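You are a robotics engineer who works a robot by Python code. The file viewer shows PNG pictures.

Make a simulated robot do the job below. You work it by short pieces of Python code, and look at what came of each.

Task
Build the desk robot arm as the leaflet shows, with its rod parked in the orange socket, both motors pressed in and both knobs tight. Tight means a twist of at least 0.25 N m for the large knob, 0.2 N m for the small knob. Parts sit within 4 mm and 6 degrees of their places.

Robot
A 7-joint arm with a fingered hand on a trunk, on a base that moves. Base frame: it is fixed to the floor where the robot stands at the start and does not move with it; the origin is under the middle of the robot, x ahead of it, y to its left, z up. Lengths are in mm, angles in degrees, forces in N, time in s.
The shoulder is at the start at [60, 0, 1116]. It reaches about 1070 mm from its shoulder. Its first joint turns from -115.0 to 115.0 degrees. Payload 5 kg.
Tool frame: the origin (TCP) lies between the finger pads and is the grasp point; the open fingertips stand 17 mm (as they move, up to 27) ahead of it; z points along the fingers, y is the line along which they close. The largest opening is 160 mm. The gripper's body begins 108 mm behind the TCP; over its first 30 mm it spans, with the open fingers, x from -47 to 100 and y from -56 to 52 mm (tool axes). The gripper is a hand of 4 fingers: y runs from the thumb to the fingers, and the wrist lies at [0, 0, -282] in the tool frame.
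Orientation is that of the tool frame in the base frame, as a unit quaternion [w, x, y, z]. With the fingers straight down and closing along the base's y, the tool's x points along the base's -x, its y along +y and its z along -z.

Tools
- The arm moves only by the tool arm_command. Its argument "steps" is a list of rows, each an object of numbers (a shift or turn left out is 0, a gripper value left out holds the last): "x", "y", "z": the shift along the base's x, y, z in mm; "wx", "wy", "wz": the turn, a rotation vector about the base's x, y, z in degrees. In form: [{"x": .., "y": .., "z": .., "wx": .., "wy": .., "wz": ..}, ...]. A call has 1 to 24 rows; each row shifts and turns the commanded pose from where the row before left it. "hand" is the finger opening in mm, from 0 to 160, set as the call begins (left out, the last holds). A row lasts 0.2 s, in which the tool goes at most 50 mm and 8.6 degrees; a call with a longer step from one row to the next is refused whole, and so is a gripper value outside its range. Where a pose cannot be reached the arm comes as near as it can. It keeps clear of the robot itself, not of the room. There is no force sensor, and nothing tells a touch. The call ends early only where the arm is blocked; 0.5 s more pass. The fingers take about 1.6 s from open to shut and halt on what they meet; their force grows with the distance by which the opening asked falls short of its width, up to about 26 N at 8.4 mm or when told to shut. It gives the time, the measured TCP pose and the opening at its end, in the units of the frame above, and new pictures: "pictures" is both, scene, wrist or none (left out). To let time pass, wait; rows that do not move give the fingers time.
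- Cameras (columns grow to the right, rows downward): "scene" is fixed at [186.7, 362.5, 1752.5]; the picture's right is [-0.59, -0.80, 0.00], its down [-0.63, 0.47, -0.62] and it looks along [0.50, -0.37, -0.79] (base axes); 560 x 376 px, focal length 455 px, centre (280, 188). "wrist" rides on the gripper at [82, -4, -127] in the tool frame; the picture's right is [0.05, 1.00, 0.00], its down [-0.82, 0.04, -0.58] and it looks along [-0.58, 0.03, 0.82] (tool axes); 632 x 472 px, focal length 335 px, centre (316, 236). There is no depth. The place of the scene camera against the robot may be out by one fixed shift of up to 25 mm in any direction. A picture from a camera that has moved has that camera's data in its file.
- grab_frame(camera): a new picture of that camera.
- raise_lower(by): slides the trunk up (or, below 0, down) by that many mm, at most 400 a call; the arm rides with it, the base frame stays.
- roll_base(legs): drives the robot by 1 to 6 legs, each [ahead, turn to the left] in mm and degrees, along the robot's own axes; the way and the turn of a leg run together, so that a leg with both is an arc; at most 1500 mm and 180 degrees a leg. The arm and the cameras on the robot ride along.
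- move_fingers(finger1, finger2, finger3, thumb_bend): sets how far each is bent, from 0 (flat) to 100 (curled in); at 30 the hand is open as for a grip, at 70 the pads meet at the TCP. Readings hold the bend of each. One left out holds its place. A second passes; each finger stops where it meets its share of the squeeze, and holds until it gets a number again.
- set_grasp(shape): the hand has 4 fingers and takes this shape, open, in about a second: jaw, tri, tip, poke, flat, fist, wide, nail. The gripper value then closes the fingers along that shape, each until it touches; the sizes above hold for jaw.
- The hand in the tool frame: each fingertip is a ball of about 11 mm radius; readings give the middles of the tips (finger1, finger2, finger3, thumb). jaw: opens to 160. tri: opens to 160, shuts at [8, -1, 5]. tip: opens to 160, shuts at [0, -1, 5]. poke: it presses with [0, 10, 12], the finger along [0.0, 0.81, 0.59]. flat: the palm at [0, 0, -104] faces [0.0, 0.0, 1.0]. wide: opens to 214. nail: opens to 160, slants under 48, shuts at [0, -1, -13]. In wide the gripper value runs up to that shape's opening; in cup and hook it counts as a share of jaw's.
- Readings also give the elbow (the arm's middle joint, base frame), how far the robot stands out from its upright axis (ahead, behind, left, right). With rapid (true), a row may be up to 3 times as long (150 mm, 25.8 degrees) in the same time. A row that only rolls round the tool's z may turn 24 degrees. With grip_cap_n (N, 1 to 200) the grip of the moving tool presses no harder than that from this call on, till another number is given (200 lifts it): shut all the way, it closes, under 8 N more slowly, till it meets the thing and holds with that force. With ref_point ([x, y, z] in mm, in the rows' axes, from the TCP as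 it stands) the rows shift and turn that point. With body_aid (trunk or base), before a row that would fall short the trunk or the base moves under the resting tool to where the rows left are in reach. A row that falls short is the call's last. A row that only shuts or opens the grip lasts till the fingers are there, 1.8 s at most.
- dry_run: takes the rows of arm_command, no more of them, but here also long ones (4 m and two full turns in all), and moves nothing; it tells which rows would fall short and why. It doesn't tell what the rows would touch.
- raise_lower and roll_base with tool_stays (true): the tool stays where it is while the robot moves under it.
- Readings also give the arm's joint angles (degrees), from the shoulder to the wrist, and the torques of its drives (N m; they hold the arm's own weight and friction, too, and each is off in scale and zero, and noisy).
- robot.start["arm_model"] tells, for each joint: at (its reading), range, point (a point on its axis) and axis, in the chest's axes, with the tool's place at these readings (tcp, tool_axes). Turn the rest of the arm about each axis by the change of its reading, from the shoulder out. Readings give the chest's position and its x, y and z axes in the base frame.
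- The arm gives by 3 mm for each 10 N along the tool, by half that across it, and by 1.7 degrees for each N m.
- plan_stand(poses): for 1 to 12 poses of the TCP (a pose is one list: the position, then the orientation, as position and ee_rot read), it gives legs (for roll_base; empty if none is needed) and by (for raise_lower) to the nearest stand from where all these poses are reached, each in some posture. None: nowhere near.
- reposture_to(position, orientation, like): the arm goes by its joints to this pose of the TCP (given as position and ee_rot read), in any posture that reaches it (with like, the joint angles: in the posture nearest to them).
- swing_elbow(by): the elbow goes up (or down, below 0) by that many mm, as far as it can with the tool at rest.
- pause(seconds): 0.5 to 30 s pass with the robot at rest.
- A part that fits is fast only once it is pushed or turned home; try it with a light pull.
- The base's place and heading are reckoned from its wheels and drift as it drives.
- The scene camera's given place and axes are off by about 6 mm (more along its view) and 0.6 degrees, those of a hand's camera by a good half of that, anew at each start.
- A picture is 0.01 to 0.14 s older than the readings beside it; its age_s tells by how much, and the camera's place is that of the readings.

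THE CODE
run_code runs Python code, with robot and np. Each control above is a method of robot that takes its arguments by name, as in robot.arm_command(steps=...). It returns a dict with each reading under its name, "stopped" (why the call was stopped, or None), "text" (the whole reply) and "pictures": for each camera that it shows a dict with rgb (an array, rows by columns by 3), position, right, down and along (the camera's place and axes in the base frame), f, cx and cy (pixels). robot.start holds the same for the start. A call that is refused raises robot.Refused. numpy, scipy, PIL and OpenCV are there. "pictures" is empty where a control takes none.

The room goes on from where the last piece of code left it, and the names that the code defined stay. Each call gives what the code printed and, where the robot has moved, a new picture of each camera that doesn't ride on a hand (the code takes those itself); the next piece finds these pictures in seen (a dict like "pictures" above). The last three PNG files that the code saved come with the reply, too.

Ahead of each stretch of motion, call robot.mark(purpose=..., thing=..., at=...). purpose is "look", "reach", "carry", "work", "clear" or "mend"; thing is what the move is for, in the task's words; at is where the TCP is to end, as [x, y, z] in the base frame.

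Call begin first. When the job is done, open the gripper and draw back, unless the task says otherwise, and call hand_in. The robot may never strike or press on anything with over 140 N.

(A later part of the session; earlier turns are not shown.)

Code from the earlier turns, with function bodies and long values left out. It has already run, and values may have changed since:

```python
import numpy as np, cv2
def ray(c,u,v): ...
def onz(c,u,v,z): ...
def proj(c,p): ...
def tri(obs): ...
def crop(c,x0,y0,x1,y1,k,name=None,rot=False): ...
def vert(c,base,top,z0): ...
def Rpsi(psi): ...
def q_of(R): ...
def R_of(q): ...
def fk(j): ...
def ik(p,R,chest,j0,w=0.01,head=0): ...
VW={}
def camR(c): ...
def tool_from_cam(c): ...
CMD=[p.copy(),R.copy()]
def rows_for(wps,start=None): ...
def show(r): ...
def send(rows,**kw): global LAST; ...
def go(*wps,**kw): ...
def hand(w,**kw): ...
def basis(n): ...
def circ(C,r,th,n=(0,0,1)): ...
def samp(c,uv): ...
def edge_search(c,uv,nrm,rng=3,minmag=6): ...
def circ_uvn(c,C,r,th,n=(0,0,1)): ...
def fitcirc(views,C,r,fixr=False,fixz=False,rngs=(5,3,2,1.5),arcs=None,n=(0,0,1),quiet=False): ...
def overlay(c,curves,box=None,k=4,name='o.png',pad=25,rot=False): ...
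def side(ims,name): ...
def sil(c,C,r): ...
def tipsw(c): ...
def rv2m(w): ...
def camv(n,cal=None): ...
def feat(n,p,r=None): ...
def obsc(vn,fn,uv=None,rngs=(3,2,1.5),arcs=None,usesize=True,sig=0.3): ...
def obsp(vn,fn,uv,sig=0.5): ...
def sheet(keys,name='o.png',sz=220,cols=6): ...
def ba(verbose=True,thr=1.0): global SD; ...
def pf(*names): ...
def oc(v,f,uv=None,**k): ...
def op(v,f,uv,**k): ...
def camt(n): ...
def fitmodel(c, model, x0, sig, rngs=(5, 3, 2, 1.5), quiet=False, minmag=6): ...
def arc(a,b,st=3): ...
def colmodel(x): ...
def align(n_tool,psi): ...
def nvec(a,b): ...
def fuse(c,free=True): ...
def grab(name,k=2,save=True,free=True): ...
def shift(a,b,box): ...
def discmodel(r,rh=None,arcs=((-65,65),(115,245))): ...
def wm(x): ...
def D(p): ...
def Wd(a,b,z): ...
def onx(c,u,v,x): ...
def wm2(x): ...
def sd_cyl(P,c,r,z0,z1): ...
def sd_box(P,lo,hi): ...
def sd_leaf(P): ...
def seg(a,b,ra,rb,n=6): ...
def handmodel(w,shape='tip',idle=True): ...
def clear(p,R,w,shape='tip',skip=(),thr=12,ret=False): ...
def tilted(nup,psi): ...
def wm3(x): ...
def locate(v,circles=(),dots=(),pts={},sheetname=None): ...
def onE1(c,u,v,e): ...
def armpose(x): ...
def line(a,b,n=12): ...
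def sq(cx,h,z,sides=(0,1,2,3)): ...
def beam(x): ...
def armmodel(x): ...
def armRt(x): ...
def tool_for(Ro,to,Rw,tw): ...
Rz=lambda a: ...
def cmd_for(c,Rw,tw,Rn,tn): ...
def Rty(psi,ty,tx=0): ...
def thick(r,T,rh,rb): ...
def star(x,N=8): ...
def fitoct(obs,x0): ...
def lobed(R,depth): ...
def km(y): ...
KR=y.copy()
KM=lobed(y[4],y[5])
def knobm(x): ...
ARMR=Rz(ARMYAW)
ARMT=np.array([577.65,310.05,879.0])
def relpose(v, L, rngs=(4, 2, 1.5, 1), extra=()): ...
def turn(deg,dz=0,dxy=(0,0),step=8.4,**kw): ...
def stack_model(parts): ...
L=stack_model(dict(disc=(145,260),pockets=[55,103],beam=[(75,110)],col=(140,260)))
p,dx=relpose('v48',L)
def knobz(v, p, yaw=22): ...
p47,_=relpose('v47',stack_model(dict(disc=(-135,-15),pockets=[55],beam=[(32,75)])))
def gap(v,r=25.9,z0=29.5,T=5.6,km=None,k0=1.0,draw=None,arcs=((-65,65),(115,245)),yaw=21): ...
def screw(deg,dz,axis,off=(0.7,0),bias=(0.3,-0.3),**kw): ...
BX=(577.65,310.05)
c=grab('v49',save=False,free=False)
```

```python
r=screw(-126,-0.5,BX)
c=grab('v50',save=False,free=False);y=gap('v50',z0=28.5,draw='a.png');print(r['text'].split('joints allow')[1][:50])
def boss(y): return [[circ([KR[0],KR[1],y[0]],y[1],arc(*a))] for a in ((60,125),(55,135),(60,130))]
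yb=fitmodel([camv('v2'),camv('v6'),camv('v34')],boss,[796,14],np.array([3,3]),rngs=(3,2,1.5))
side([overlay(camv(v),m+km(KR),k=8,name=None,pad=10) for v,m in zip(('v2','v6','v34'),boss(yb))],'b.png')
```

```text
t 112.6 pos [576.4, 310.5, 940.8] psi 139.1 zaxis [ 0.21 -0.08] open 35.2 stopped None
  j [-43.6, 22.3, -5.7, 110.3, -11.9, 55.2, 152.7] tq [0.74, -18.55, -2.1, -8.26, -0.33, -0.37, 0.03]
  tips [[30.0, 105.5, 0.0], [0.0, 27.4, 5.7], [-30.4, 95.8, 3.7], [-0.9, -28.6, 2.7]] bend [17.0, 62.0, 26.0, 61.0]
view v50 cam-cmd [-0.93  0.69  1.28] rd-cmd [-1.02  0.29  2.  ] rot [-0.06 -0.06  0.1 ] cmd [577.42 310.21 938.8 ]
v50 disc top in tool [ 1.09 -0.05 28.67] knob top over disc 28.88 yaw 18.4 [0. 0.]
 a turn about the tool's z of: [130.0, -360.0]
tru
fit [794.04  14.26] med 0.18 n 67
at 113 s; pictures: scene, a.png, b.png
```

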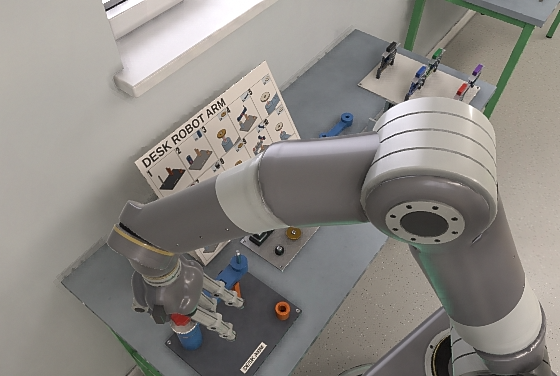

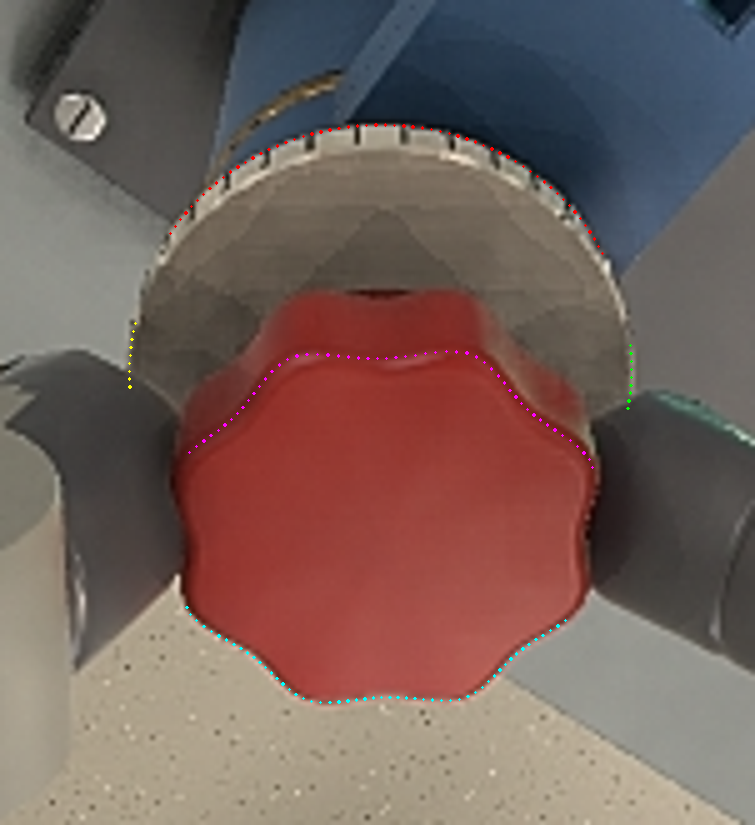

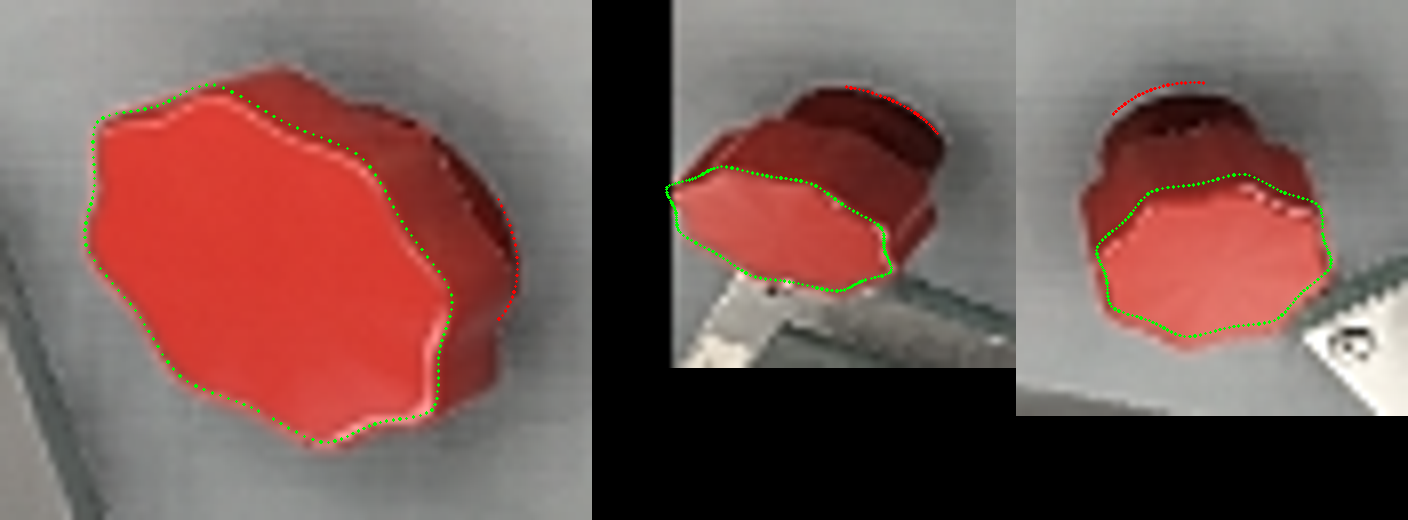

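```python
def edgev(c,u0,u1,v0,v1):
    im=c['rgb'].astype(float)[v0:v1,u0:u1].mean(1);g=np.linalg.norm(np.diff(im,axis=0),axis=1);i=g.argmax()
    w=g[max(i-1,0):i+2];return v0+1+(np.arange(max(i-1,0),max(i-1,0)+len(w))*w).sum()/w.sum()
for v in ('v45','v46','v47','v48','v49','v50'):
    c=VW[v];print(v,'disc %.2f'%edgev(c,312,324,128,139),'knob near %.2f'%edgev(c,306,312,165,175),'%.2f'%edgev(c,327,333,165,175),'knob far %.2f'%edgev(c,312,322,245,256),'z',round(c['p'][2],1))
side([crop(VW[v],280,125,360,260,4) for v in ('v45','v47','v48','v49','v50')],'a.png')
s=robot.grab_frame(camera='scene')['pictures']['scene'];crop(s,150,290,230,360,10,'b.png')
side([crop(VW['v25'],295,235,340,295,10),crop(VW['v11'],305,265,360,325,10),crop(VW['v48'],0,295,70,385,7)],'c.png')
```

```text
v45 disc 135.90 knob near 169.05 170.02 knob far 250.05 z 819.6
v46 disc 129.16 knob near 169.10 170.06 knob far 250.34 z 955.6
v47 disc 137.05 knob near 170.79 170.97 knob far 251.12 z 942.5
v48 disc 137.75 knob near 170.94 171.00 knob far 251.08 z 942.1
v49 disc 137.17 knob near 169.97 170.03 knob far 251.12 z 940.8
v50 disc 136.95 knob near 170.82 170.03 knob far 251.71 z 940.4
at 113 s; pictures: a.png, b.png, c.png
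```

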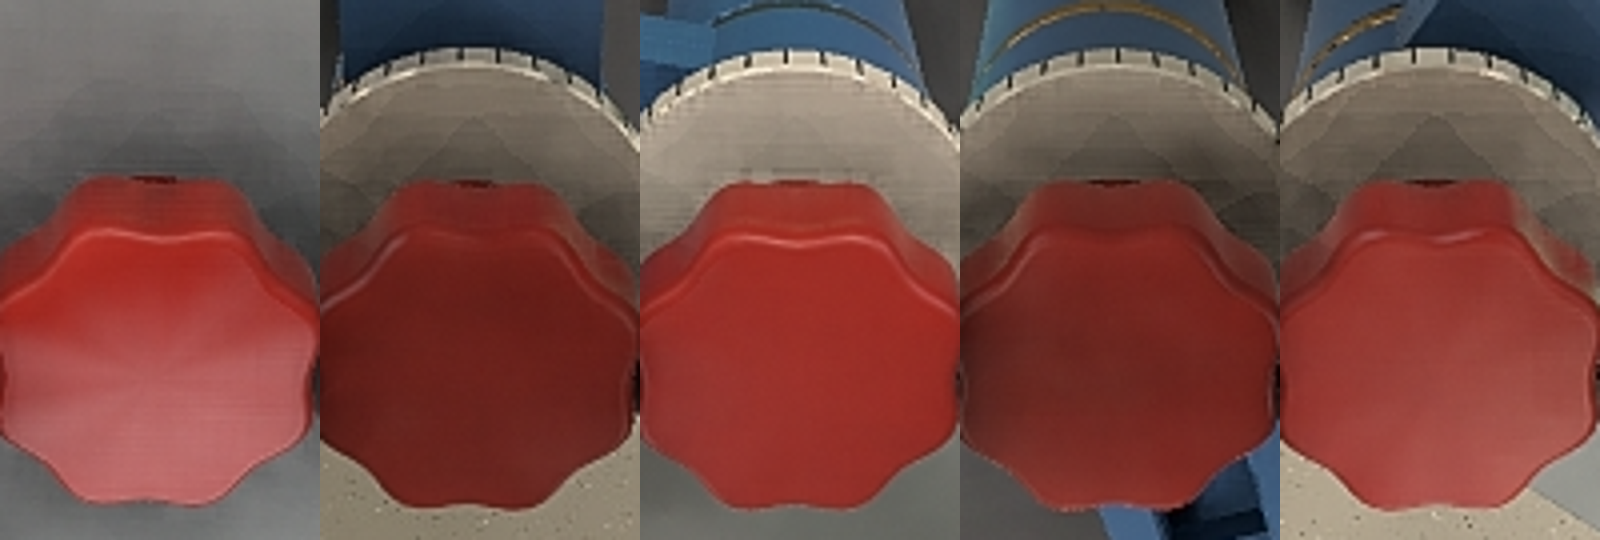

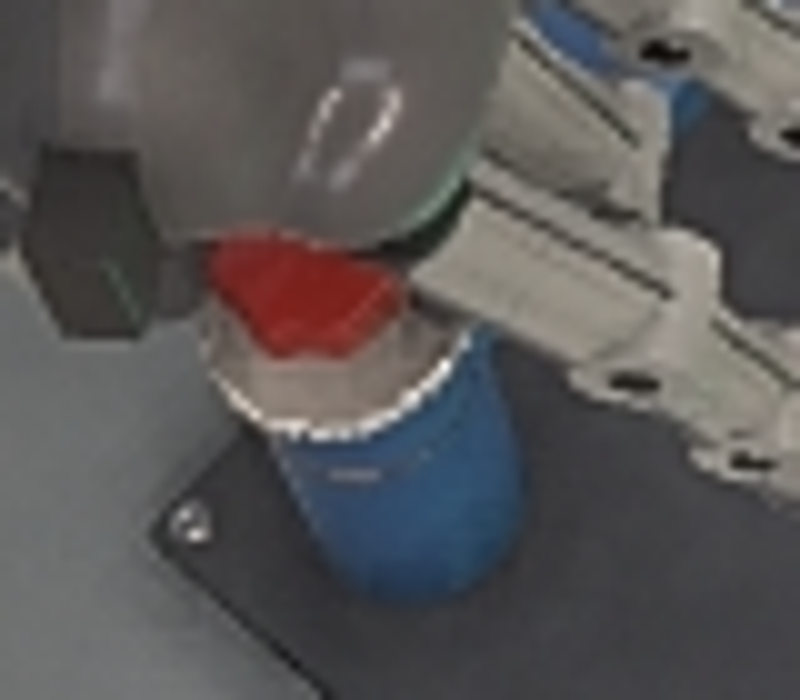

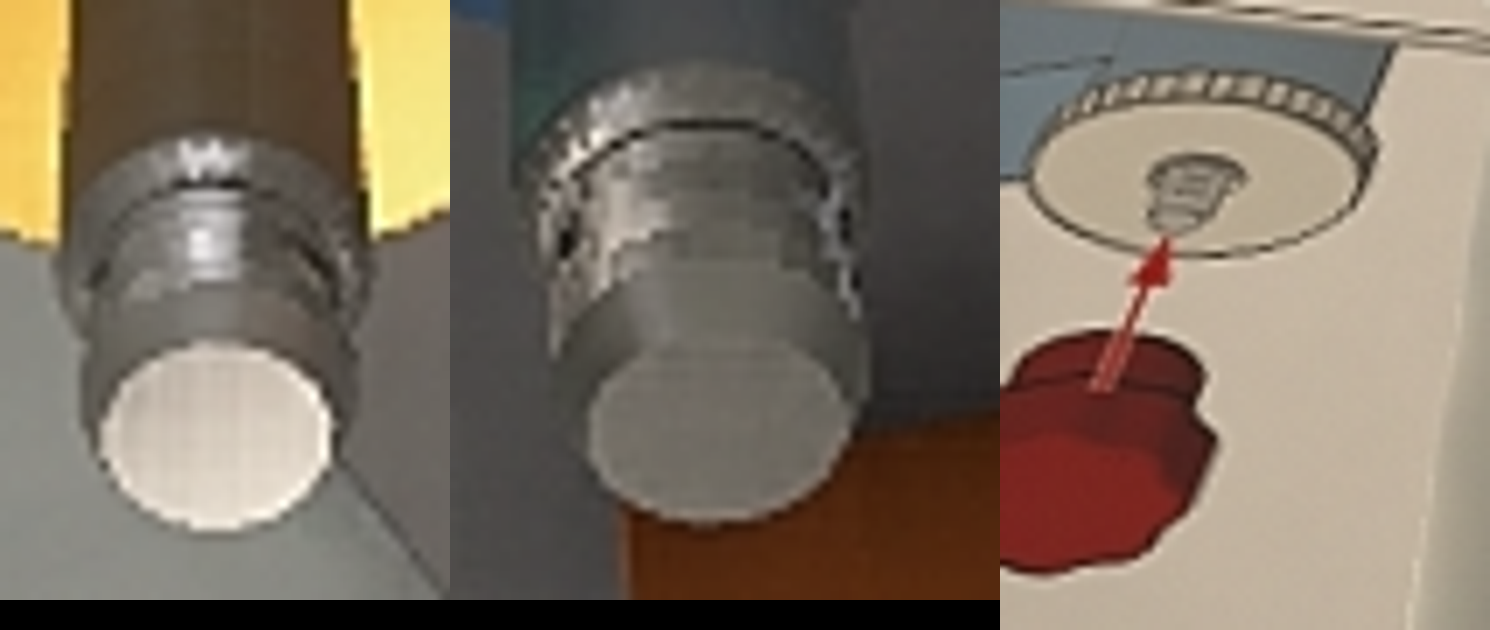

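```python
def roll(deg,step=24,**kw):
    n=int(np.ceil(abs(deg)/step-1e-6));ax=-CMD[1][:,2];w=ax*deg/n
    r=send([dict(wx=float(w[0]),wy=float(w[1]),wz=float(w[2])) for _ in range(n)],**kw)
    CMD[1]=rv2m(ax*deg)@CMD[1];show(r)
    if r['stopped']: CMD[0],CMD[1]=np.array(r['position']),R_of(r['ee_rot'])
    return r
r=hand(50)
c=grab('v51',save=False);y=gap('v51',z0=26.5,draw='a.png',arcs=((-80,80),(100,260)))
r=roll(315+3.5,step=23)
c=grab('v52',save=False);y=gap('v52',z0=26.5,draw='b.png',arcs=((-80,80),(100,260)))
for v in ('v47','v51','v52'):
    c=VW[v];print(v,'disc %.2f'%edgev(c,312,324,128,141),'knob near %.2f'%edgev(c,306,312,163,177),'%.2f'%edgev(c,327,333,163,177),'knob far %.2f'%edgev(c,312,322,243,260),'z',round(c['p'][2],1))
```

```text
t 114.1 pos [577.4, 310.5, 937.9] psi 139.1 zaxis [ 0.21 -0.08] open 51.3 stopped None
  j [-43.5, 22.5, -5.7, 110.4, -11.9, 55.0, 152.7] tq [0.57, -21.1, -1.03, -9.3, -0.08, -0.21, -0.08]
  tips [[30.0, 121.9, -11.4], [0.0, 34.9, 6.2], [-30.7, 120.5, -11.1], [0.2, -36.8, 3.9]] bend [3.0, 58.0, 4.0, 57.0]
view v51 cam-cmd [ 0.85  1.93 -2.21] rd-cmd [-0.02  0.29 -0.9 ] rot [ 0.02 -0.12  0.05] cmd [577.42 310.21 938.8 ]
v51 disc top in tool [ 0.73 -0.06 24.73] knob top over disc 27.63 yaw 18.7 [0. 0.]
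t 117.3 pos [577.2, 310.8, 937.7] psi 97.9 zaxis [ 0.09 -0.08] open 51.6 stopped None
  j [5.9, 34.2, 56.1, 110.6, -52.6, 63.5, -137.4] tq [-0.22, -18.72, 6.17, -8.38, 0.05, -0.15, -0.01]
  tips [[29.8, 125.0, -14.7], [0.0, 34.9, 6.2], [-30.6, 122.1, -12.3], [0.2, -36.8, 3.9]] bend [1.0, 58.0, 3.0, 57.0]
view v52 cam-cmd [ 0.12  0.18 -0.92] rd-cmd [-0.22  0.59 -1.1 ] rot [-0.07 -0.1   0.21] cmd [577.42 310.21 938.8 ]
v52 disc top in tool [ 2.71 -0.8  15.57] knob top over disc 15.27 yaw 22.1 [0. 0.]
v47 disc 137.05 knob near 170.79 170.97 knob far 251.12 z 942.5
v51 disc 139.83 knob near 174.22 174.03 knob far 255.85 z 938.0
v52 disc 136.06 knob near 175.73 174.95 knob far 257.68 z 938.3
at 117 s; pictures: scene, a.png, b.png
```

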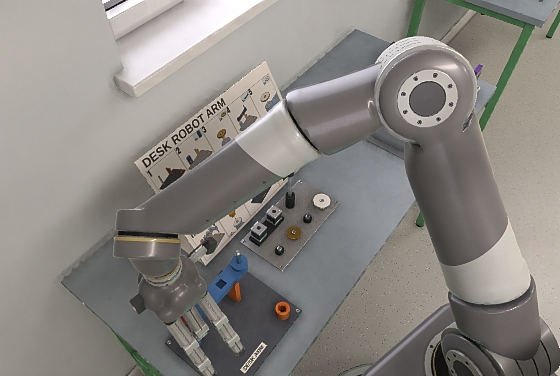

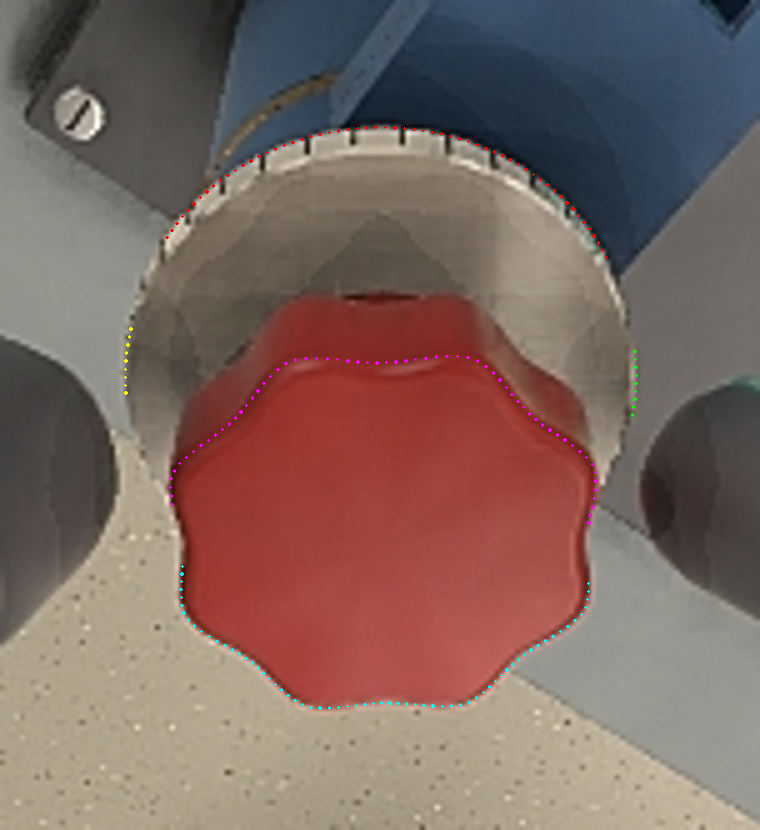

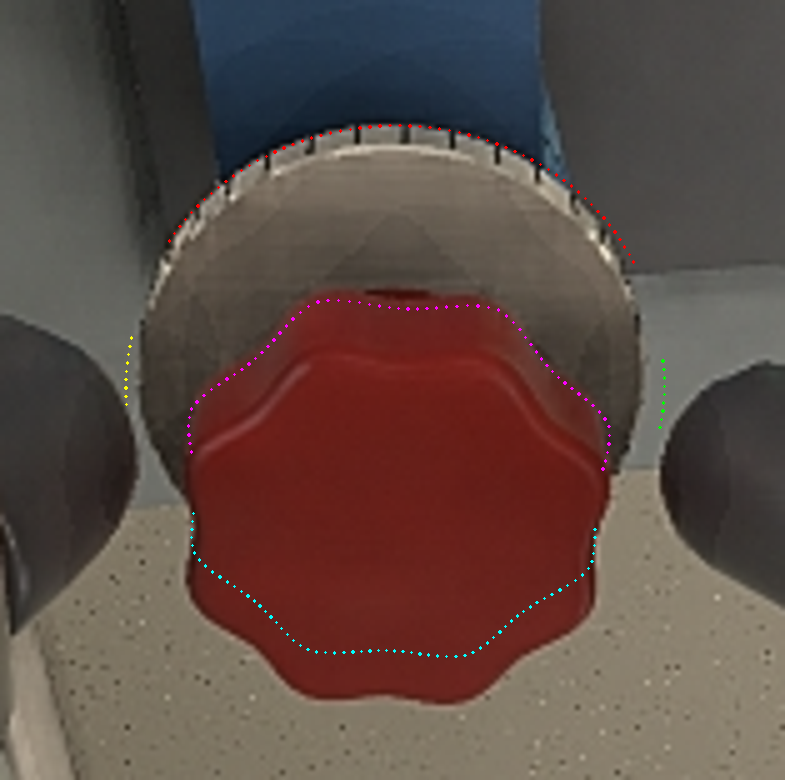

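```python
def gap(v,r=25.9,z0=29.5,T=5.6,km=None,k0=1.0,draw=None,arcs=((-65,65),(115,245)),yaw=21,x0=1):
    km=km or KM;ct=camt(v);n=VW[v]['R'].T@np.array([0,0,-1.]);a,b=np.degrees(np.arctan(n[:2]/n[2]))
    def m(y):
        C=np.array(y[:3])
        return [circ(C+n*T,r,arc(-58,58,2),n),circ(C,r,arc(76,92,2),n),circ(C,r,arc(-92,-76,2),n)]+km(np.r_[C-n*y[3]+[y[5],y[6],0],a,b,y[4]],arcs=arcs)
    y=fitmodel(ct,m,[x0,0,z0,z0-k0,yaw,0,0],np.array([3,3,1,3,8,.001,.01]),rngs=(4,3,2,1.5,1),quiet=True)
    print(v,'disc top in tool',y[:3],'knob top over disc %.2f yaw %.1f'%(y[3],y[4]),y[5:])
    if draw: overlay(ct,m(y),k=5,name=draw)
    return y
y=gap('v52',z0=25.5,k0=-2.5,x0=-0.5,draw='b.png',arcs=((-80,80),(100,260)))
for v in ('v47','v51','v52'):
    c=VW[v];e=[edgev(c,312,324,130,143 if v!='v47' else 139),edgev(c,306,312,165,179),edgev(c,312,322,243,261)];print(v,np.round(e,2),np.round(np.array(e[1:])-e[0],2))
side([crop(VW[v],260,125,380,270,5) for v in ('v47','v52')],'a.png')
```

```text
v52 disc top in tool [-0.81 -1.01 25.61] knob top over disc 28.03 yaw 22.3 [0.   0.37]
v47 [137.05 170.79 251.12] [ 33.74 114.07]
v51 [140.85 174.22 255.85] [ 33.37 115.01]
v52 [141.57 176.11 257.68] [ 34.54 116.1 ]
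at 117 s; pictures: b.png, a.png
```

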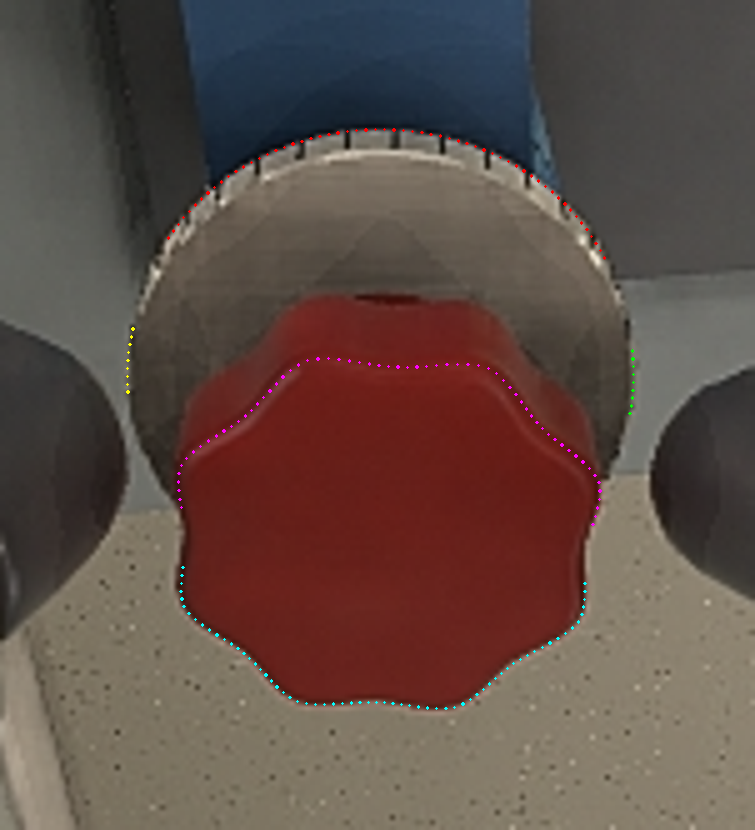

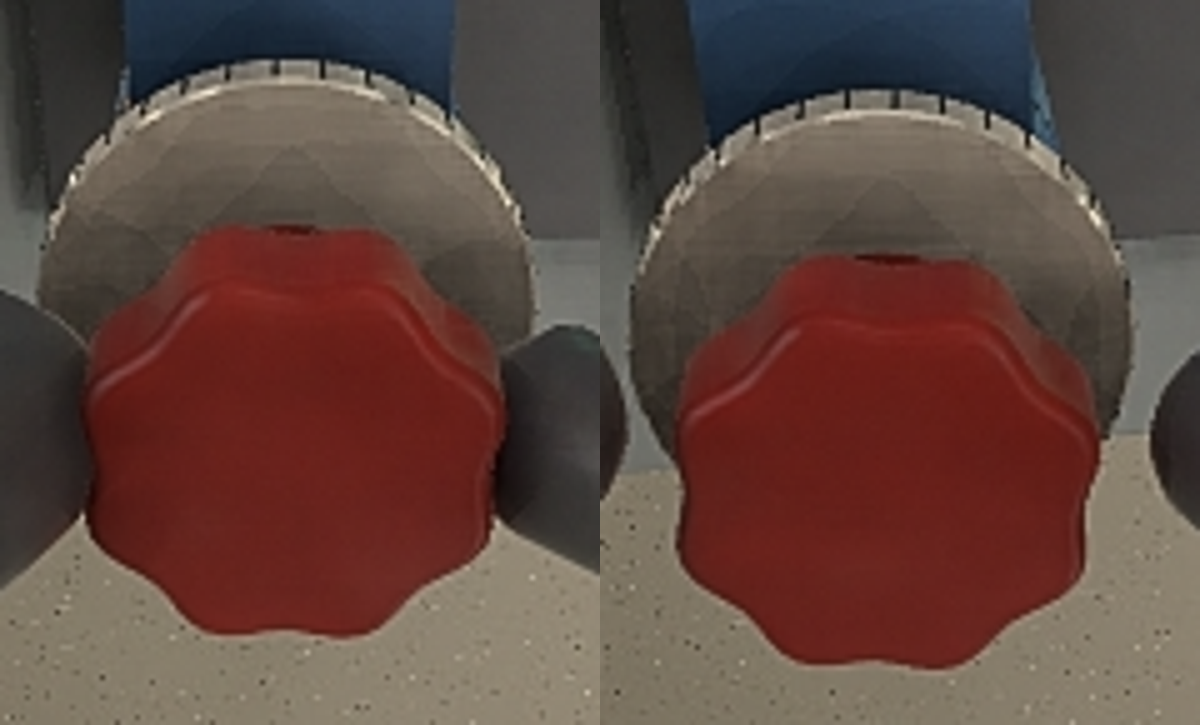

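```python
def roll(deg,step=24,dz=0,**kw):
    n=int(np.ceil(abs(deg)/step-1e-6));ax=-CMD[1][:,2];w=ax*deg/n
    r=send([dict(wx=float(w[0]),wy=float(w[1]),wz=float(w[2]),z=dz/n) for _ in range(n)],**kw)
    CMD[1]=rv2m(ax*deg)@CMD[1];CMD[0]=CMD[0]+[0,0,dz];show(r)
    if r['stopped']: CMD[0],CMD[1]=np.array(r['position']),R_of(r['ee_rot'])
    return r
r=go((CMD[0]+[0.5,0.1,0],None,5),hand=22,grip_cap_n=15)
r=hand(22)
try: r=roll(-180,step=18,dz=-0.8)
except robot.Refused as e:
    print('refused',e);r=roll(-180,step=18)
c=grab('v53',save=False,free=False);y=gap('v53',z0=25,k0=-2.5,x0=0.3,draw='a.png')
```

```text
t 118.6 pos [577.7, 311.3, 937.9] psi 97.5 zaxis [ 0.25 -0.06] open 36.1 stopped None
  j [5.7, 34.3, 55.9, 110.4, -52.6, 63.6, -137.4] tq [0.68, -18.92, 6.39, -8.95, -0.17, -0.36, -0.08]
  tips [[29.7, 109.2, -2.7], [-0.5, 26.8, 6.0], [-29.2, 109.4, -2.2], [0.1, -28.4, 3.0]] bend [15.0, 62.0, 15.0, 61.0]
t 119.0 pos [577.7, 311.3, 937.9] psi 97.5 zaxis [ 0.25 -0.06] open 36.1 stopped None
  j [5.7, 34.3, 55.9, 110.4, -52.6, 63.6, -137.4] tq [0.58, -18.83, 6.34, -8.94, -0.24, -0.44, -0.04]
  tips [[30.3, 99.6, 3.0], [-0.5, 26.8, 6.0], [-29.6, 103.6, 1.5], [0.1, -28.4, 3.0]] bend [22.0, 62.0, 18.0, 61.0]
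t 121.6 pos [577.9, 310.5, 937.6] psi -82.9 zaxis [-0.26  0.23] open 35.7 stopped None
  j [-21.2, 23.8, 20.6, 110.4, -25.5, 55.6, 25.4] tq [-0.57, -20.03, 2.66, -9.49, 0.17, -0.36, -0.03]
  tips [[30.7, 99.6, 2.9], [-0.5, 26.8, 6.0], [-30.5, 101.6, 2.1], [-1.0, -30.0, 2.5]] bend [23.0, 62.0, 19.0, 61.0]
view v53 cam-cmd [ 1.03  1.21 -0.41] rd-cmd [-0.02  0.19 -0.4 ] rot [ 0.21  0.09 -0.22] cmd [577.92 310.31 938.  ]
v53 disc top in tool [-1.04 -0.12 26.53] knob top over disc 28.09 yaw 22.3 [-0. -0.]
at 122 s; pictures: scene, a.png
```

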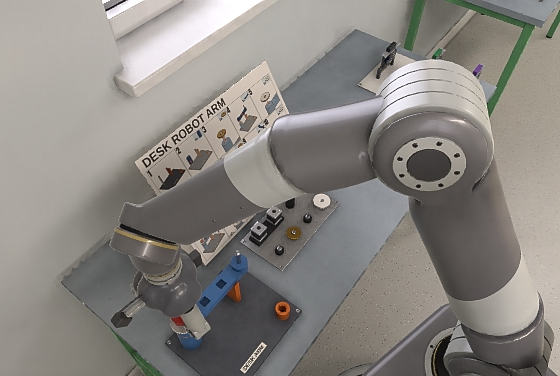

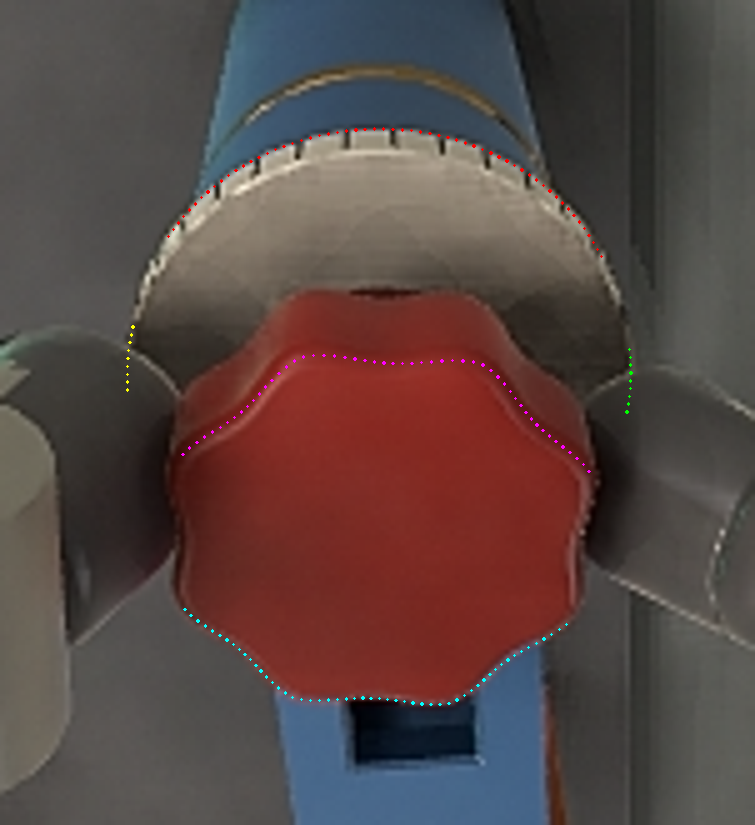

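```python
r=roll(-171,step=18,dz=-0.8)
c=grab('v54',save=False,free=False);y=gap('v54',z0=25,k0=-2.5,x0=-0.5,draw='a.png')
```

```text
t 124.3 pos [577.2, 309.9, 937.0] psi 106.3 zaxis [0.16 0.02] open 35.4 stopped None
  j [-64.6, 25.6, -31.2, 110.5, 2.4, 56.5, 172.9] tq [0.71, -20.08, -3.54, -9.32, -0.1, -0.28, 0.02]
  tips [[30.7, 99.6, 2.9], [-0.5, 26.8, 6.0], [-30.5, 101.6, 2.1], [0.0, -29.0, 2.6]] bend [23.0, 62.0, 19.0, 61.0]
view v54 cam-cmd [-0.23  0.86 -0.25] rd-cmd [-0.72 -0.41 -0.2 ] rot [ 0.19  0.   -0.31] cmd [577.92 310.31 937.2 ]
v54 disc top in tool [ 0.14 -0.12 23.95] knob top over disc 26.41 yaw 20.7 [0. 0.]
at 124 s; pictures: scene, a.png
```

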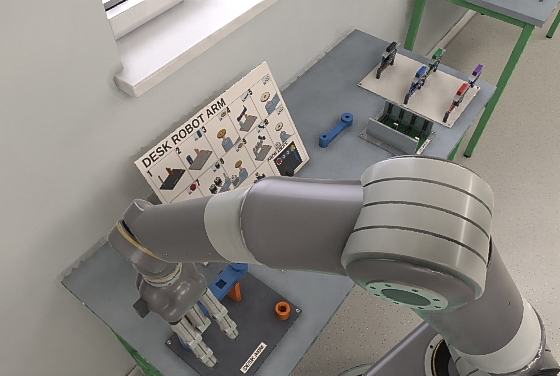

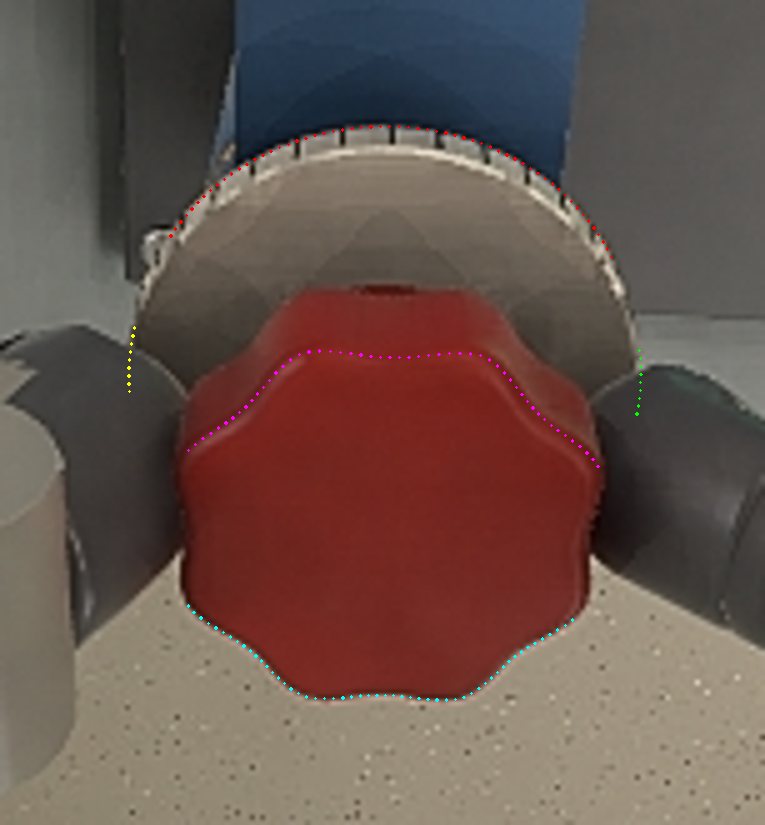

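```python
def psi_of(R): return np.degrees(np.arctan2(-R[1,0],-R[0,0]))
r=hand(50)
r=roll(360+1.6,step=23)
c=grab('v55',save=False);y=gap('v55',z0=24.3,k0=-2.0,x0=-0.5,arcs=((-80,80),(100,260)))
r=hand(22,grip_cap_n=15)
r=roll(-180,step=18,dz=-0.7)
c=grab('v56',save=False,free=False);y=gap('v56',z0=24,k0=-2.0,x0=-0.5,draw='a.png')
```

```text
t 125.8 pos [577.2, 310.1, 936.7] psi 106.4 zaxis [0.16 0.02] open 50.9 stopped None
  j [-64.6, 25.6, -31.2, 110.5, 2.3, 56.4, 172.8] tq [0.57, -19.9, -3.53, -8.96, -0.09, -0.14, -0.07]
  tips [[30.4, 116.3, -6.9], [0.3, 36.6, 6.2], [-30.2, 122.4, -12.7], [-0.9, -36.8, 4.3]] bend [7.0, 58.0, 2.0, 57.0]
t 129.5 pos [577.2, 310.2, 936.5] psi 108.4 zaxis [ 0.28 -0.2 ] open 51.1 stopped None
  j [-3.2, 29.0, 43.4, 110.5, -41.7, 59.0, -154.3] tq [0.08, -19.53, 4.18, -8.84, 0.1, -0.14, -0.01]
  tips [[30.4, 125.0, -15.1], [0.3, 36.6, 6.2], [-30.2, 122.4, -12.7], [0.3, -37.3, 3.8]] bend [2.0, 58.0, 2.0, 57.0]
view v55 cam-cmd [-0.02  0.82  0.08] rd-cmd [-0.72 -0.11 -0.7 ] rot [-0.   -0.22  0.37] cmd [577.92 310.31 937.2 ]
v55 disc top in tool [ 0.05  0.29 22.94] knob top over disc 26.21 yaw 22.7 [0.   0.01]
t 130.8 pos [578.3, 311.0, 936.6] psi 108.1 zaxis [ 0.19 -0.13] open 34.7 stopped None
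  j [-3.3, 29.0, 43.3, 110.5, -41.6, 59.0, -154.0] tq [0.58, -19.08, 4.11, -9.39, -0.26, -0.28, -0.03]
  tips [[30.9, 108.1, -3.2], [-0.3, 27.6, 5.9], [-29.4, 106.5, -0.9], [0.0, -29.0, 4.2]] bend [16.0, 62.0, 17.0, 61.0]
t 133.2 pos [578.6, 309.1, 935.4] psi -72.3 zaxis [-0.21  0.3 ] open 34.1 stopped None
  j [-31.3, 23.0, 8.3, 110.5, -18.5, 54.6, 9.6] tq [-0.89, -20.78, 2.14, -9.54, 0.6, -0.01, -0.07]
  tips [[29.8, 98.0, 3.9], [0.0, 25.4, 6.1], [-29.8, 98.7, 3.4], [0.0, -29.0, 4.2]] bend [24.0, 62.0, 23.0, 61.0]
view v56 cam-cmd [ 0.04 -0.88 -1.65] rd-cmd [ 0.68 -1.21 -1.1 ] rot [ 0.14  0.12 -0.5 ] cmd [577.92 310.31 936.5 ]
v56 disc top in tool [-0.4  -0.47 23.35] knob top over disc 26.41 yaw 21.8 [-0.  0.]
at 133 s; pictures: scene, a.png
```

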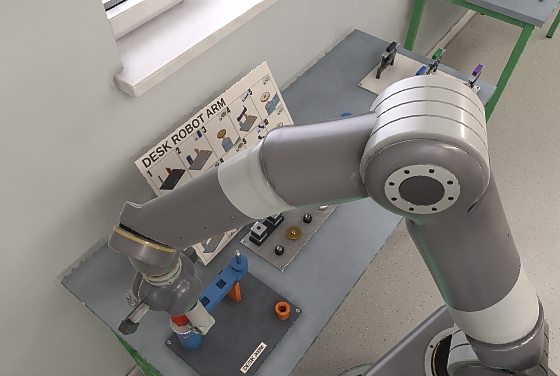

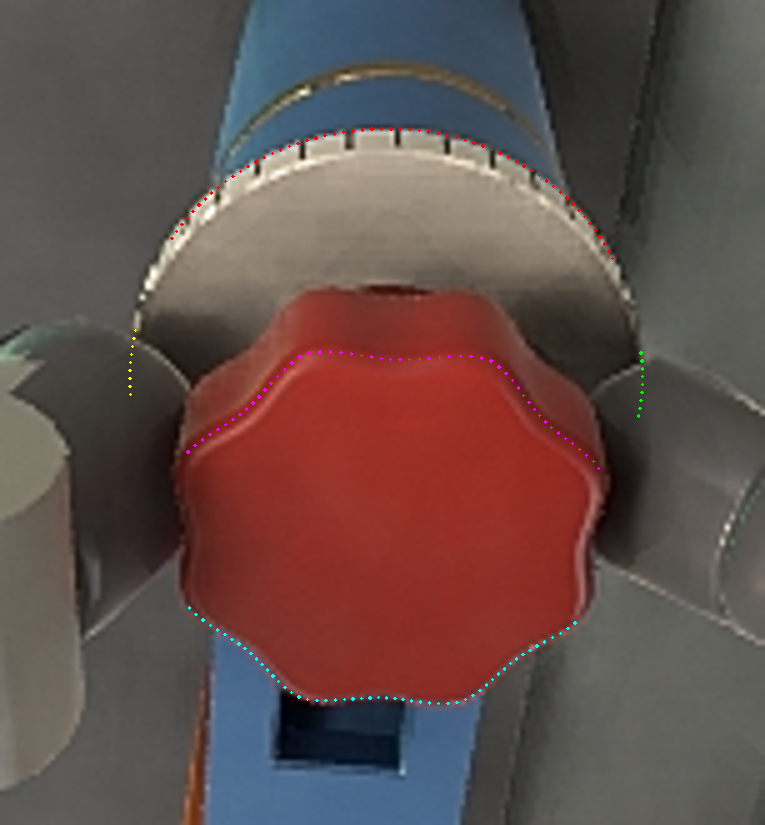

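```python
r=roll(-162,step=18,dz=-0.9)
c=grab('v57',save=False,free=False);y=gap('v57',z0=23,k0=-2.0,x0=-0.2,draw='a.png')
```

```text
t 135.4 pos [577.1, 311.4, 935.1] psi 126.0 zaxis [0.05 0.1 ] open 33.3 stopped None
  j [-61.3, 25.0, -27.2, 110.7, 0.5, 55.6, 155.2] tq [0.04, -20.41, -3.88, -9.35, -0.07, -0.4, -0.01]
  tips [[29.8, 98.0, 3.9], [0.0, 27.1, 5.4], [-29.8, 98.7, 3.4], [0.0, -29.0, 4.2]] bend [24.0, 62.0, 23.0, 61.0]
view v57 cam-cmd [ 0.33  1.11 -0.54] rd-cmd [-0.82  1.09 -0.5 ] rot [ 0.12 -0.08 -0.12] cmd [577.92 310.31 935.6 ]
v57 disc top in tool [ 0.15 -0.03 22.4 ] knob top over disc 25.67 yaw 20.7 [0. 0.]
at 136 s; pictures: scene, a.png
```

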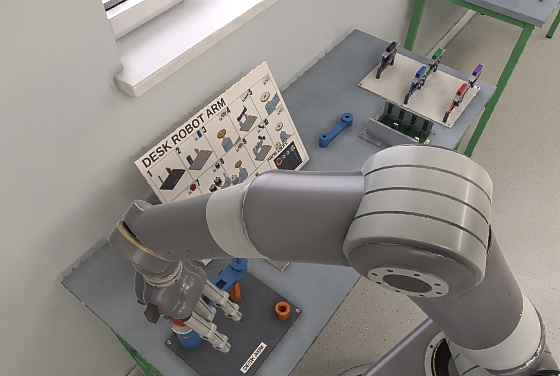

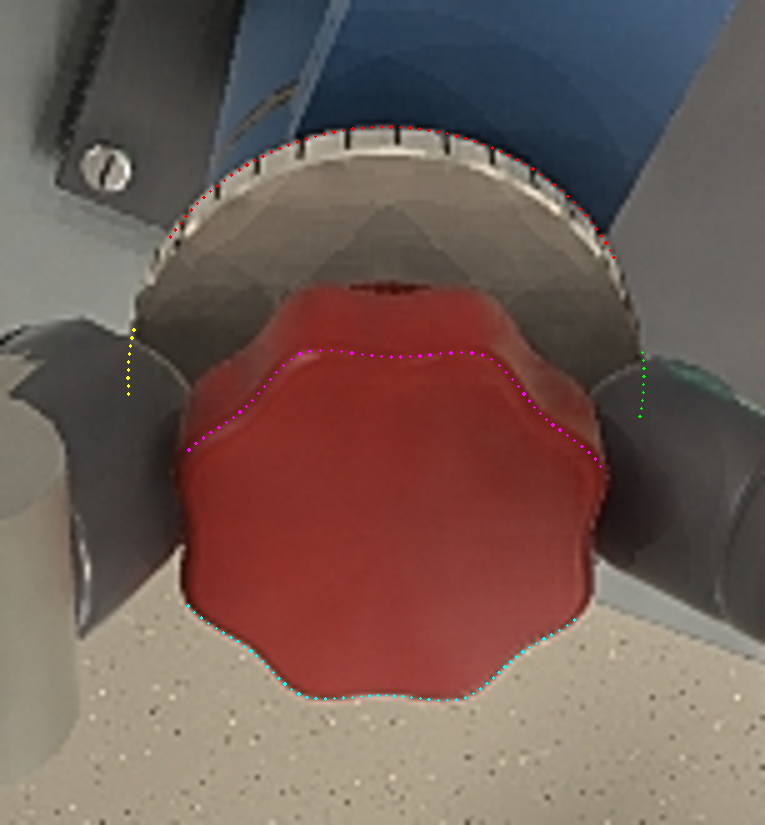

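```python
r=hand(50)
r=roll(315+1.8,step=23,dz=2.4)
c=grab('v58',save=False);y=gap('v58',z0=25,k0=-0.3,x0=0,arcs=((-80,80),(100,260)))
r=hand(22,grip_cap_n=11)
NV=59
for i in range(3):
    r=roll(-100,step=17,dz=-0.42)
    v='v%d'%NV;NV+=1;c=grab(v,save=False,free=False);y=gap(v,z0=24.5,k0=-0.3,x0=0,draw='a.png')
    if abs(r['joint torques'][6]+0.04)>0.13 or abs(y[4]-21.5)>3.5: print('resistance');break
```

```text
t 137.0 pos [577.9, 311.1, 935.0] psi 126.4 zaxis [0.05 0.1 ] open 49.9 stopped None
  j [-61.2, 25.0, -27.1, 110.6, 0.4, 55.7, 154.9] tq [0.24, -20.25, -3.09, -8.73, -0.06, -0.22, -0.06]
  tips [[29.2, 120.8, -11.4], [0.1, 34.6, 5.7], [-30.2, 124.2, -13.9], [-0.1, -37.9, 3.8]] bend [4.0, 58.0, 2.0, 57.0]
t 140.3 pos [578.2, 311.4, 937.7] psi 83.1 zaxis [ 0.23 -0.26] open 50.0 stopped None
  j [-7.4, 27.4, 38.1, 110.3, -37.7, 58.2, -131.6] tq [-0.09, -19.48, 3.31, -9.3, 0.04, -0.15, -0.02]
  tips [[30.0, 123.4, -13.4], [0.1, 34.6, 5.7], [-30.2, 124.2, -13.9], [-0.1, -37.9, 3.8]] bend [2.0, 58.0, 2.0, 57.0]
view v58 cam-cmd [0.74 1.39 0.24] rd-cmd [ 0.28  1.09 -0.3 ] rot [-0.12 -0.11  0.18] cmd [577.92 310.31 938.  ]
v58 disc top in tool [-0.2  -0.01 24.25] knob top over disc 24.91 yaw 22.6 [-0.    0.35]
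t 141.4 pos [577.8, 310.8, 936.7] psi 83.1 zaxis [ 0.14 -0.33] open 35.9 stopped None
  j [-7.5, 27.4, 38.0, 110.3, -37.7, 58.2, -131.6] tq [1.67, -20.11, 2.81, -10.33, -0.34, -0.24, -0.07]
  tips [[30.6, 114.2, -5.7], [0.9, 26.9, 5.8], [-29.1, 112.4, -6.4], [0.5, -30.7, 4.5]] bend [11.0, 62.0, 12.0, 61.0]
t 143.1 pos [578.5, 310.7, 934.8] psi -17.1 zaxis [-0.24 -0.08] open 35.9 stopped None
  j [-22.8, 23.9, 18.8, 110.2, -24.8, 55.7, -40.8] tq [-0.97, -22.38, 3.02, -9.52, 0.31, -0.18, 0.07]
  tips [[30.1, 95.1, 4.4], [0.9, 26.9, 5.8], [-30.2, 93.5, 3.6], [0.5, -30.7, 4.5]] bend [27.0, 62.0, 28.0, 61.0]
view v59 cam-cmd [ 1.3  -1.08 -1.57] rd-cmd [ 0.58  0.39 -2.78] rot [-0.08  0.16 -0.14] cmd [577.92 310.31 937.58]
v59 disc top in tool [-0.25 -0.12 24.18] knob top over disc 24.76 yaw 22.0 [-0. -0.]
t 144.7 pos [579.4, 309.8, 935.7] psi -116.9 zaxis [-0.26 -0.02] open 35.9 stopped None
  j [-39.2, 22.8, -0.8, 110.3, -14.0, 54.9, 50.4] tq [-1.67, -22.72, 1.01, -11.02, 0.6, -0.62, 0.01]
  tips [[30.1, 95.1, 4.4], [0.9, 26.9, 5.8], [-30.2, 93.5, 3.6], [0.5, -30.7, 4.5]] bend [27.0, 62.0, 28.0, 61.0]
view v60 cam-cmd [-0.51 -0.01 -1.09] rd-cmd [ 1.48 -0.51 -1.46] rot [-0.1   0.23  0.01] cmd [577.92 310.31 937.16]
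v60 disc top in tool [-0.57 -0.13 25.05] knob top over disc 25.56 yaw 21.5 [-0.  0.]
t 146.8 pos [577.5, 311.2, 935.7] psi 143.0 zaxis [-0.07 -0.22] open 35.9 stopped None
  j [-56.9, 24.2, -21.8, 110.3, -3.0, 55.8, 140.9] tq [1.22, -21.26, -3.4, -10.88, -0.24, -0.51, -0.06]
  tips [[30.1, 95.1, 4.4], [0.9, 26.9, 5.8], [-30.2, 93.5, 3.6], [0.5, -30.7, 4.5]] bend [27.0, 62.0, 28.0, 61.0]
view v61 cam-cmd [ 0.    0.88 -1.4 ] rd-cmd [-0.42  0.89 -1.04] rot [-0.26  0.21  0.07] cmd [577.92 310.31 936.74]
v61 disc top in tool [ 0.19 -0.1  22.34] knob top over disc 23.44 yaw 21.3 [0. 0.]
at 147 s; pictures: scene, a.png
```

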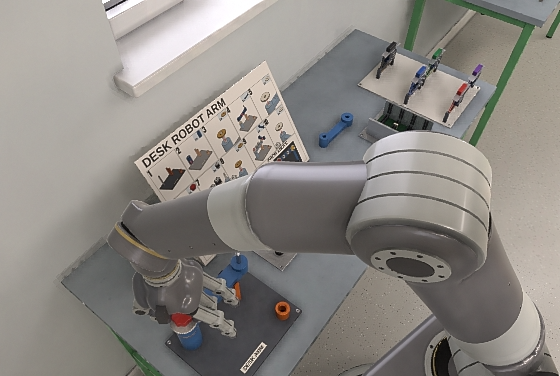

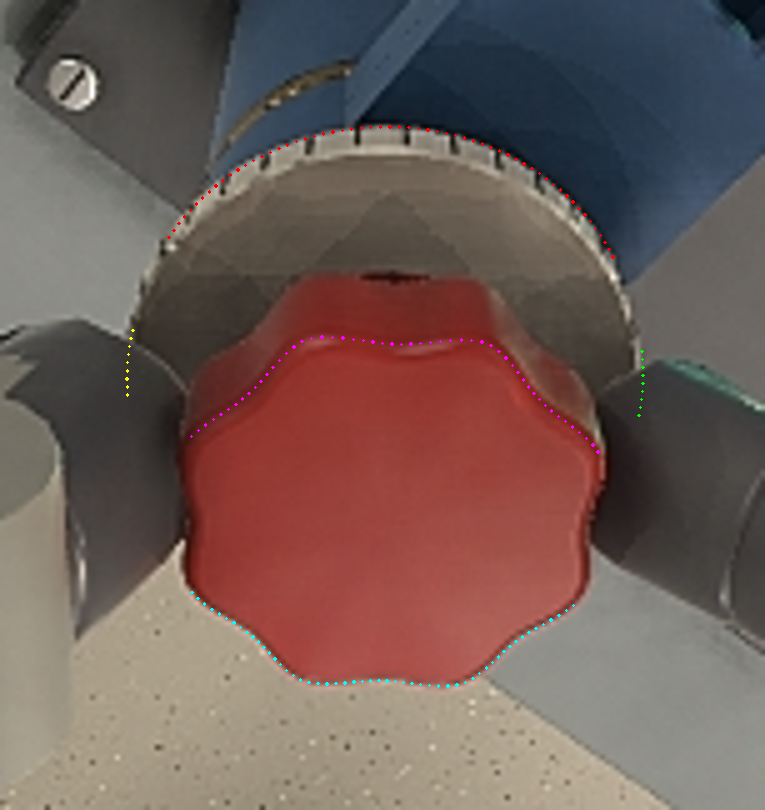

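```python
r=hand(50)
r=roll(315+1.2,step=23,dz=-0.6)
r=hand(22,grip_cap_n=11)
CMD0=CMD[1].copy()
for i in range(5):
    r=roll(-60,step=15,dz=-0.25-(0.8 if i==0 else 0))
    v='v%d'%NV;NV+=1;c=grab(v,save=False,free=False);y=gap(v,z0=22.5,k0=-0.8,x0=0,draw='a.png')
    if abs(r['joint torques'][6]+0.03)>0.13 or abs(y[4]-21.5)>3: print('resistance');break
```

```text
t 148.4 pos [578.4, 310.6, 936.7] psi 143.0 zaxis [ 0.07 -0.15] open 49.7 stopped None
  j [-56.9, 24.2, -21.9, 110.3, -3.1, 55.8, 140.9] tq [0.56, -20.04, -2.58, -8.69, -0.11, -0.14, -0.04]
  tips [[29.8, 122.9, -13.5], [0.1, 35.0, 6.0], [-29.8, 123.2, -13.8], [-0.1, -37.7, 3.5]] bend [2.0, 58.0, 3.0, 57.0]
t 151.8 pos [578.1, 310.4, 936.7] psi 99.5 zaxis [ 0.25 -0.06] open 49.9 stopped None
  j [-5.1, 28.1, 40.8, 110.5, -39.6, 58.3, -146.7] tq [0.05, -19.32, 4.05, -9.01, 0.08, -0.18, 0.01]
  tips [[29.8, 124.2, -14.7], [0.1, 35.0, 6.0], [-29.7, 125.4, -14.2], [-0.1, -37.7, 3.5]] bend [1.0, 58.0, 1.0, 57.0]
t 152.9 pos [577.9, 310.4, 936.4] psi 99.1 zaxis [ 0.17 -0.15] open 34.9 stopped None
  j [-5.2, 28.1, 40.7, 110.6, -39.5, 58.3, -146.4] tq [0.1, -19.92, 4.15, -9.67, -0.13, -0.24, -0.1]
  tips [[30.2, 113.7, -6.4], [-1.1, 27.4, 5.8], [-31.0, 113.8, -6.5], [0.3, -29.4, 4.0]] bend [11.0, 62.0, 11.0, 61.0]
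t 154.7 pos [576.5, 310.2, 935.4] psi 39.3 zaxis [-0.11 -0.04] open 34.6 stopped None
  j [-14.2, 25.5, 29.3, 110.3, -31.3, 56.4, -92.2] tq [0.04, -18.96, 2.68, -8.66, 0.03, -0.41, -0.01]
  tips [[29.9, 99.3, 2.7], [-1.1, 27.4, 5.8], [-30.0, 95.2, 3.9], [0.3, -29.4, 4.0]] bend [23.0, 62.0, 27.0, 61.0]
view v62 cam-cmd [0.17 0.51 0.45] rd-cmd [-1.42 -0.11  0.31] rot [0.06 0.12 0.13] cmd [577.92 310.31 935.09]
v62 disc top in tool [-1.03 -0.39 24.29] knob top over disc 24.19 yaw 22.0 [-0.  0.]
t 155.9 pos [577.1, 312.3, 935.6] psi -21.1 zaxis [0. 0.] open 29.8 stopped None
  j [-24.0, 23.7, 17.5, 110.5, -24.0, 55.0, -37.0] tq [0.34, -18.55, 0.72, -7.21, -0.01, 0.05, -0.05]
  tips [[30.1, 98.0, 2.8], [0.2, 21.7, 5.8], [-30.0, 95.2, 3.9], [0.1, -25.3, 2.6]] bend [24.0, 65.0, 27.0, 62.0]
view v63 cam-cmd [-0.36  0.57  1.01] rd-cmd [-0.82  1.99  0.76] rot [ 0.16 -0.09 -0.27] cmd [577.92 310.31 934.84]
v63 disc top in tool [-1.55 -0.69 23.28] knob top over disc 23.69 yaw 4.5 [-0.  0.]
resistance
at 156 s; pictures: scene, a.png
```

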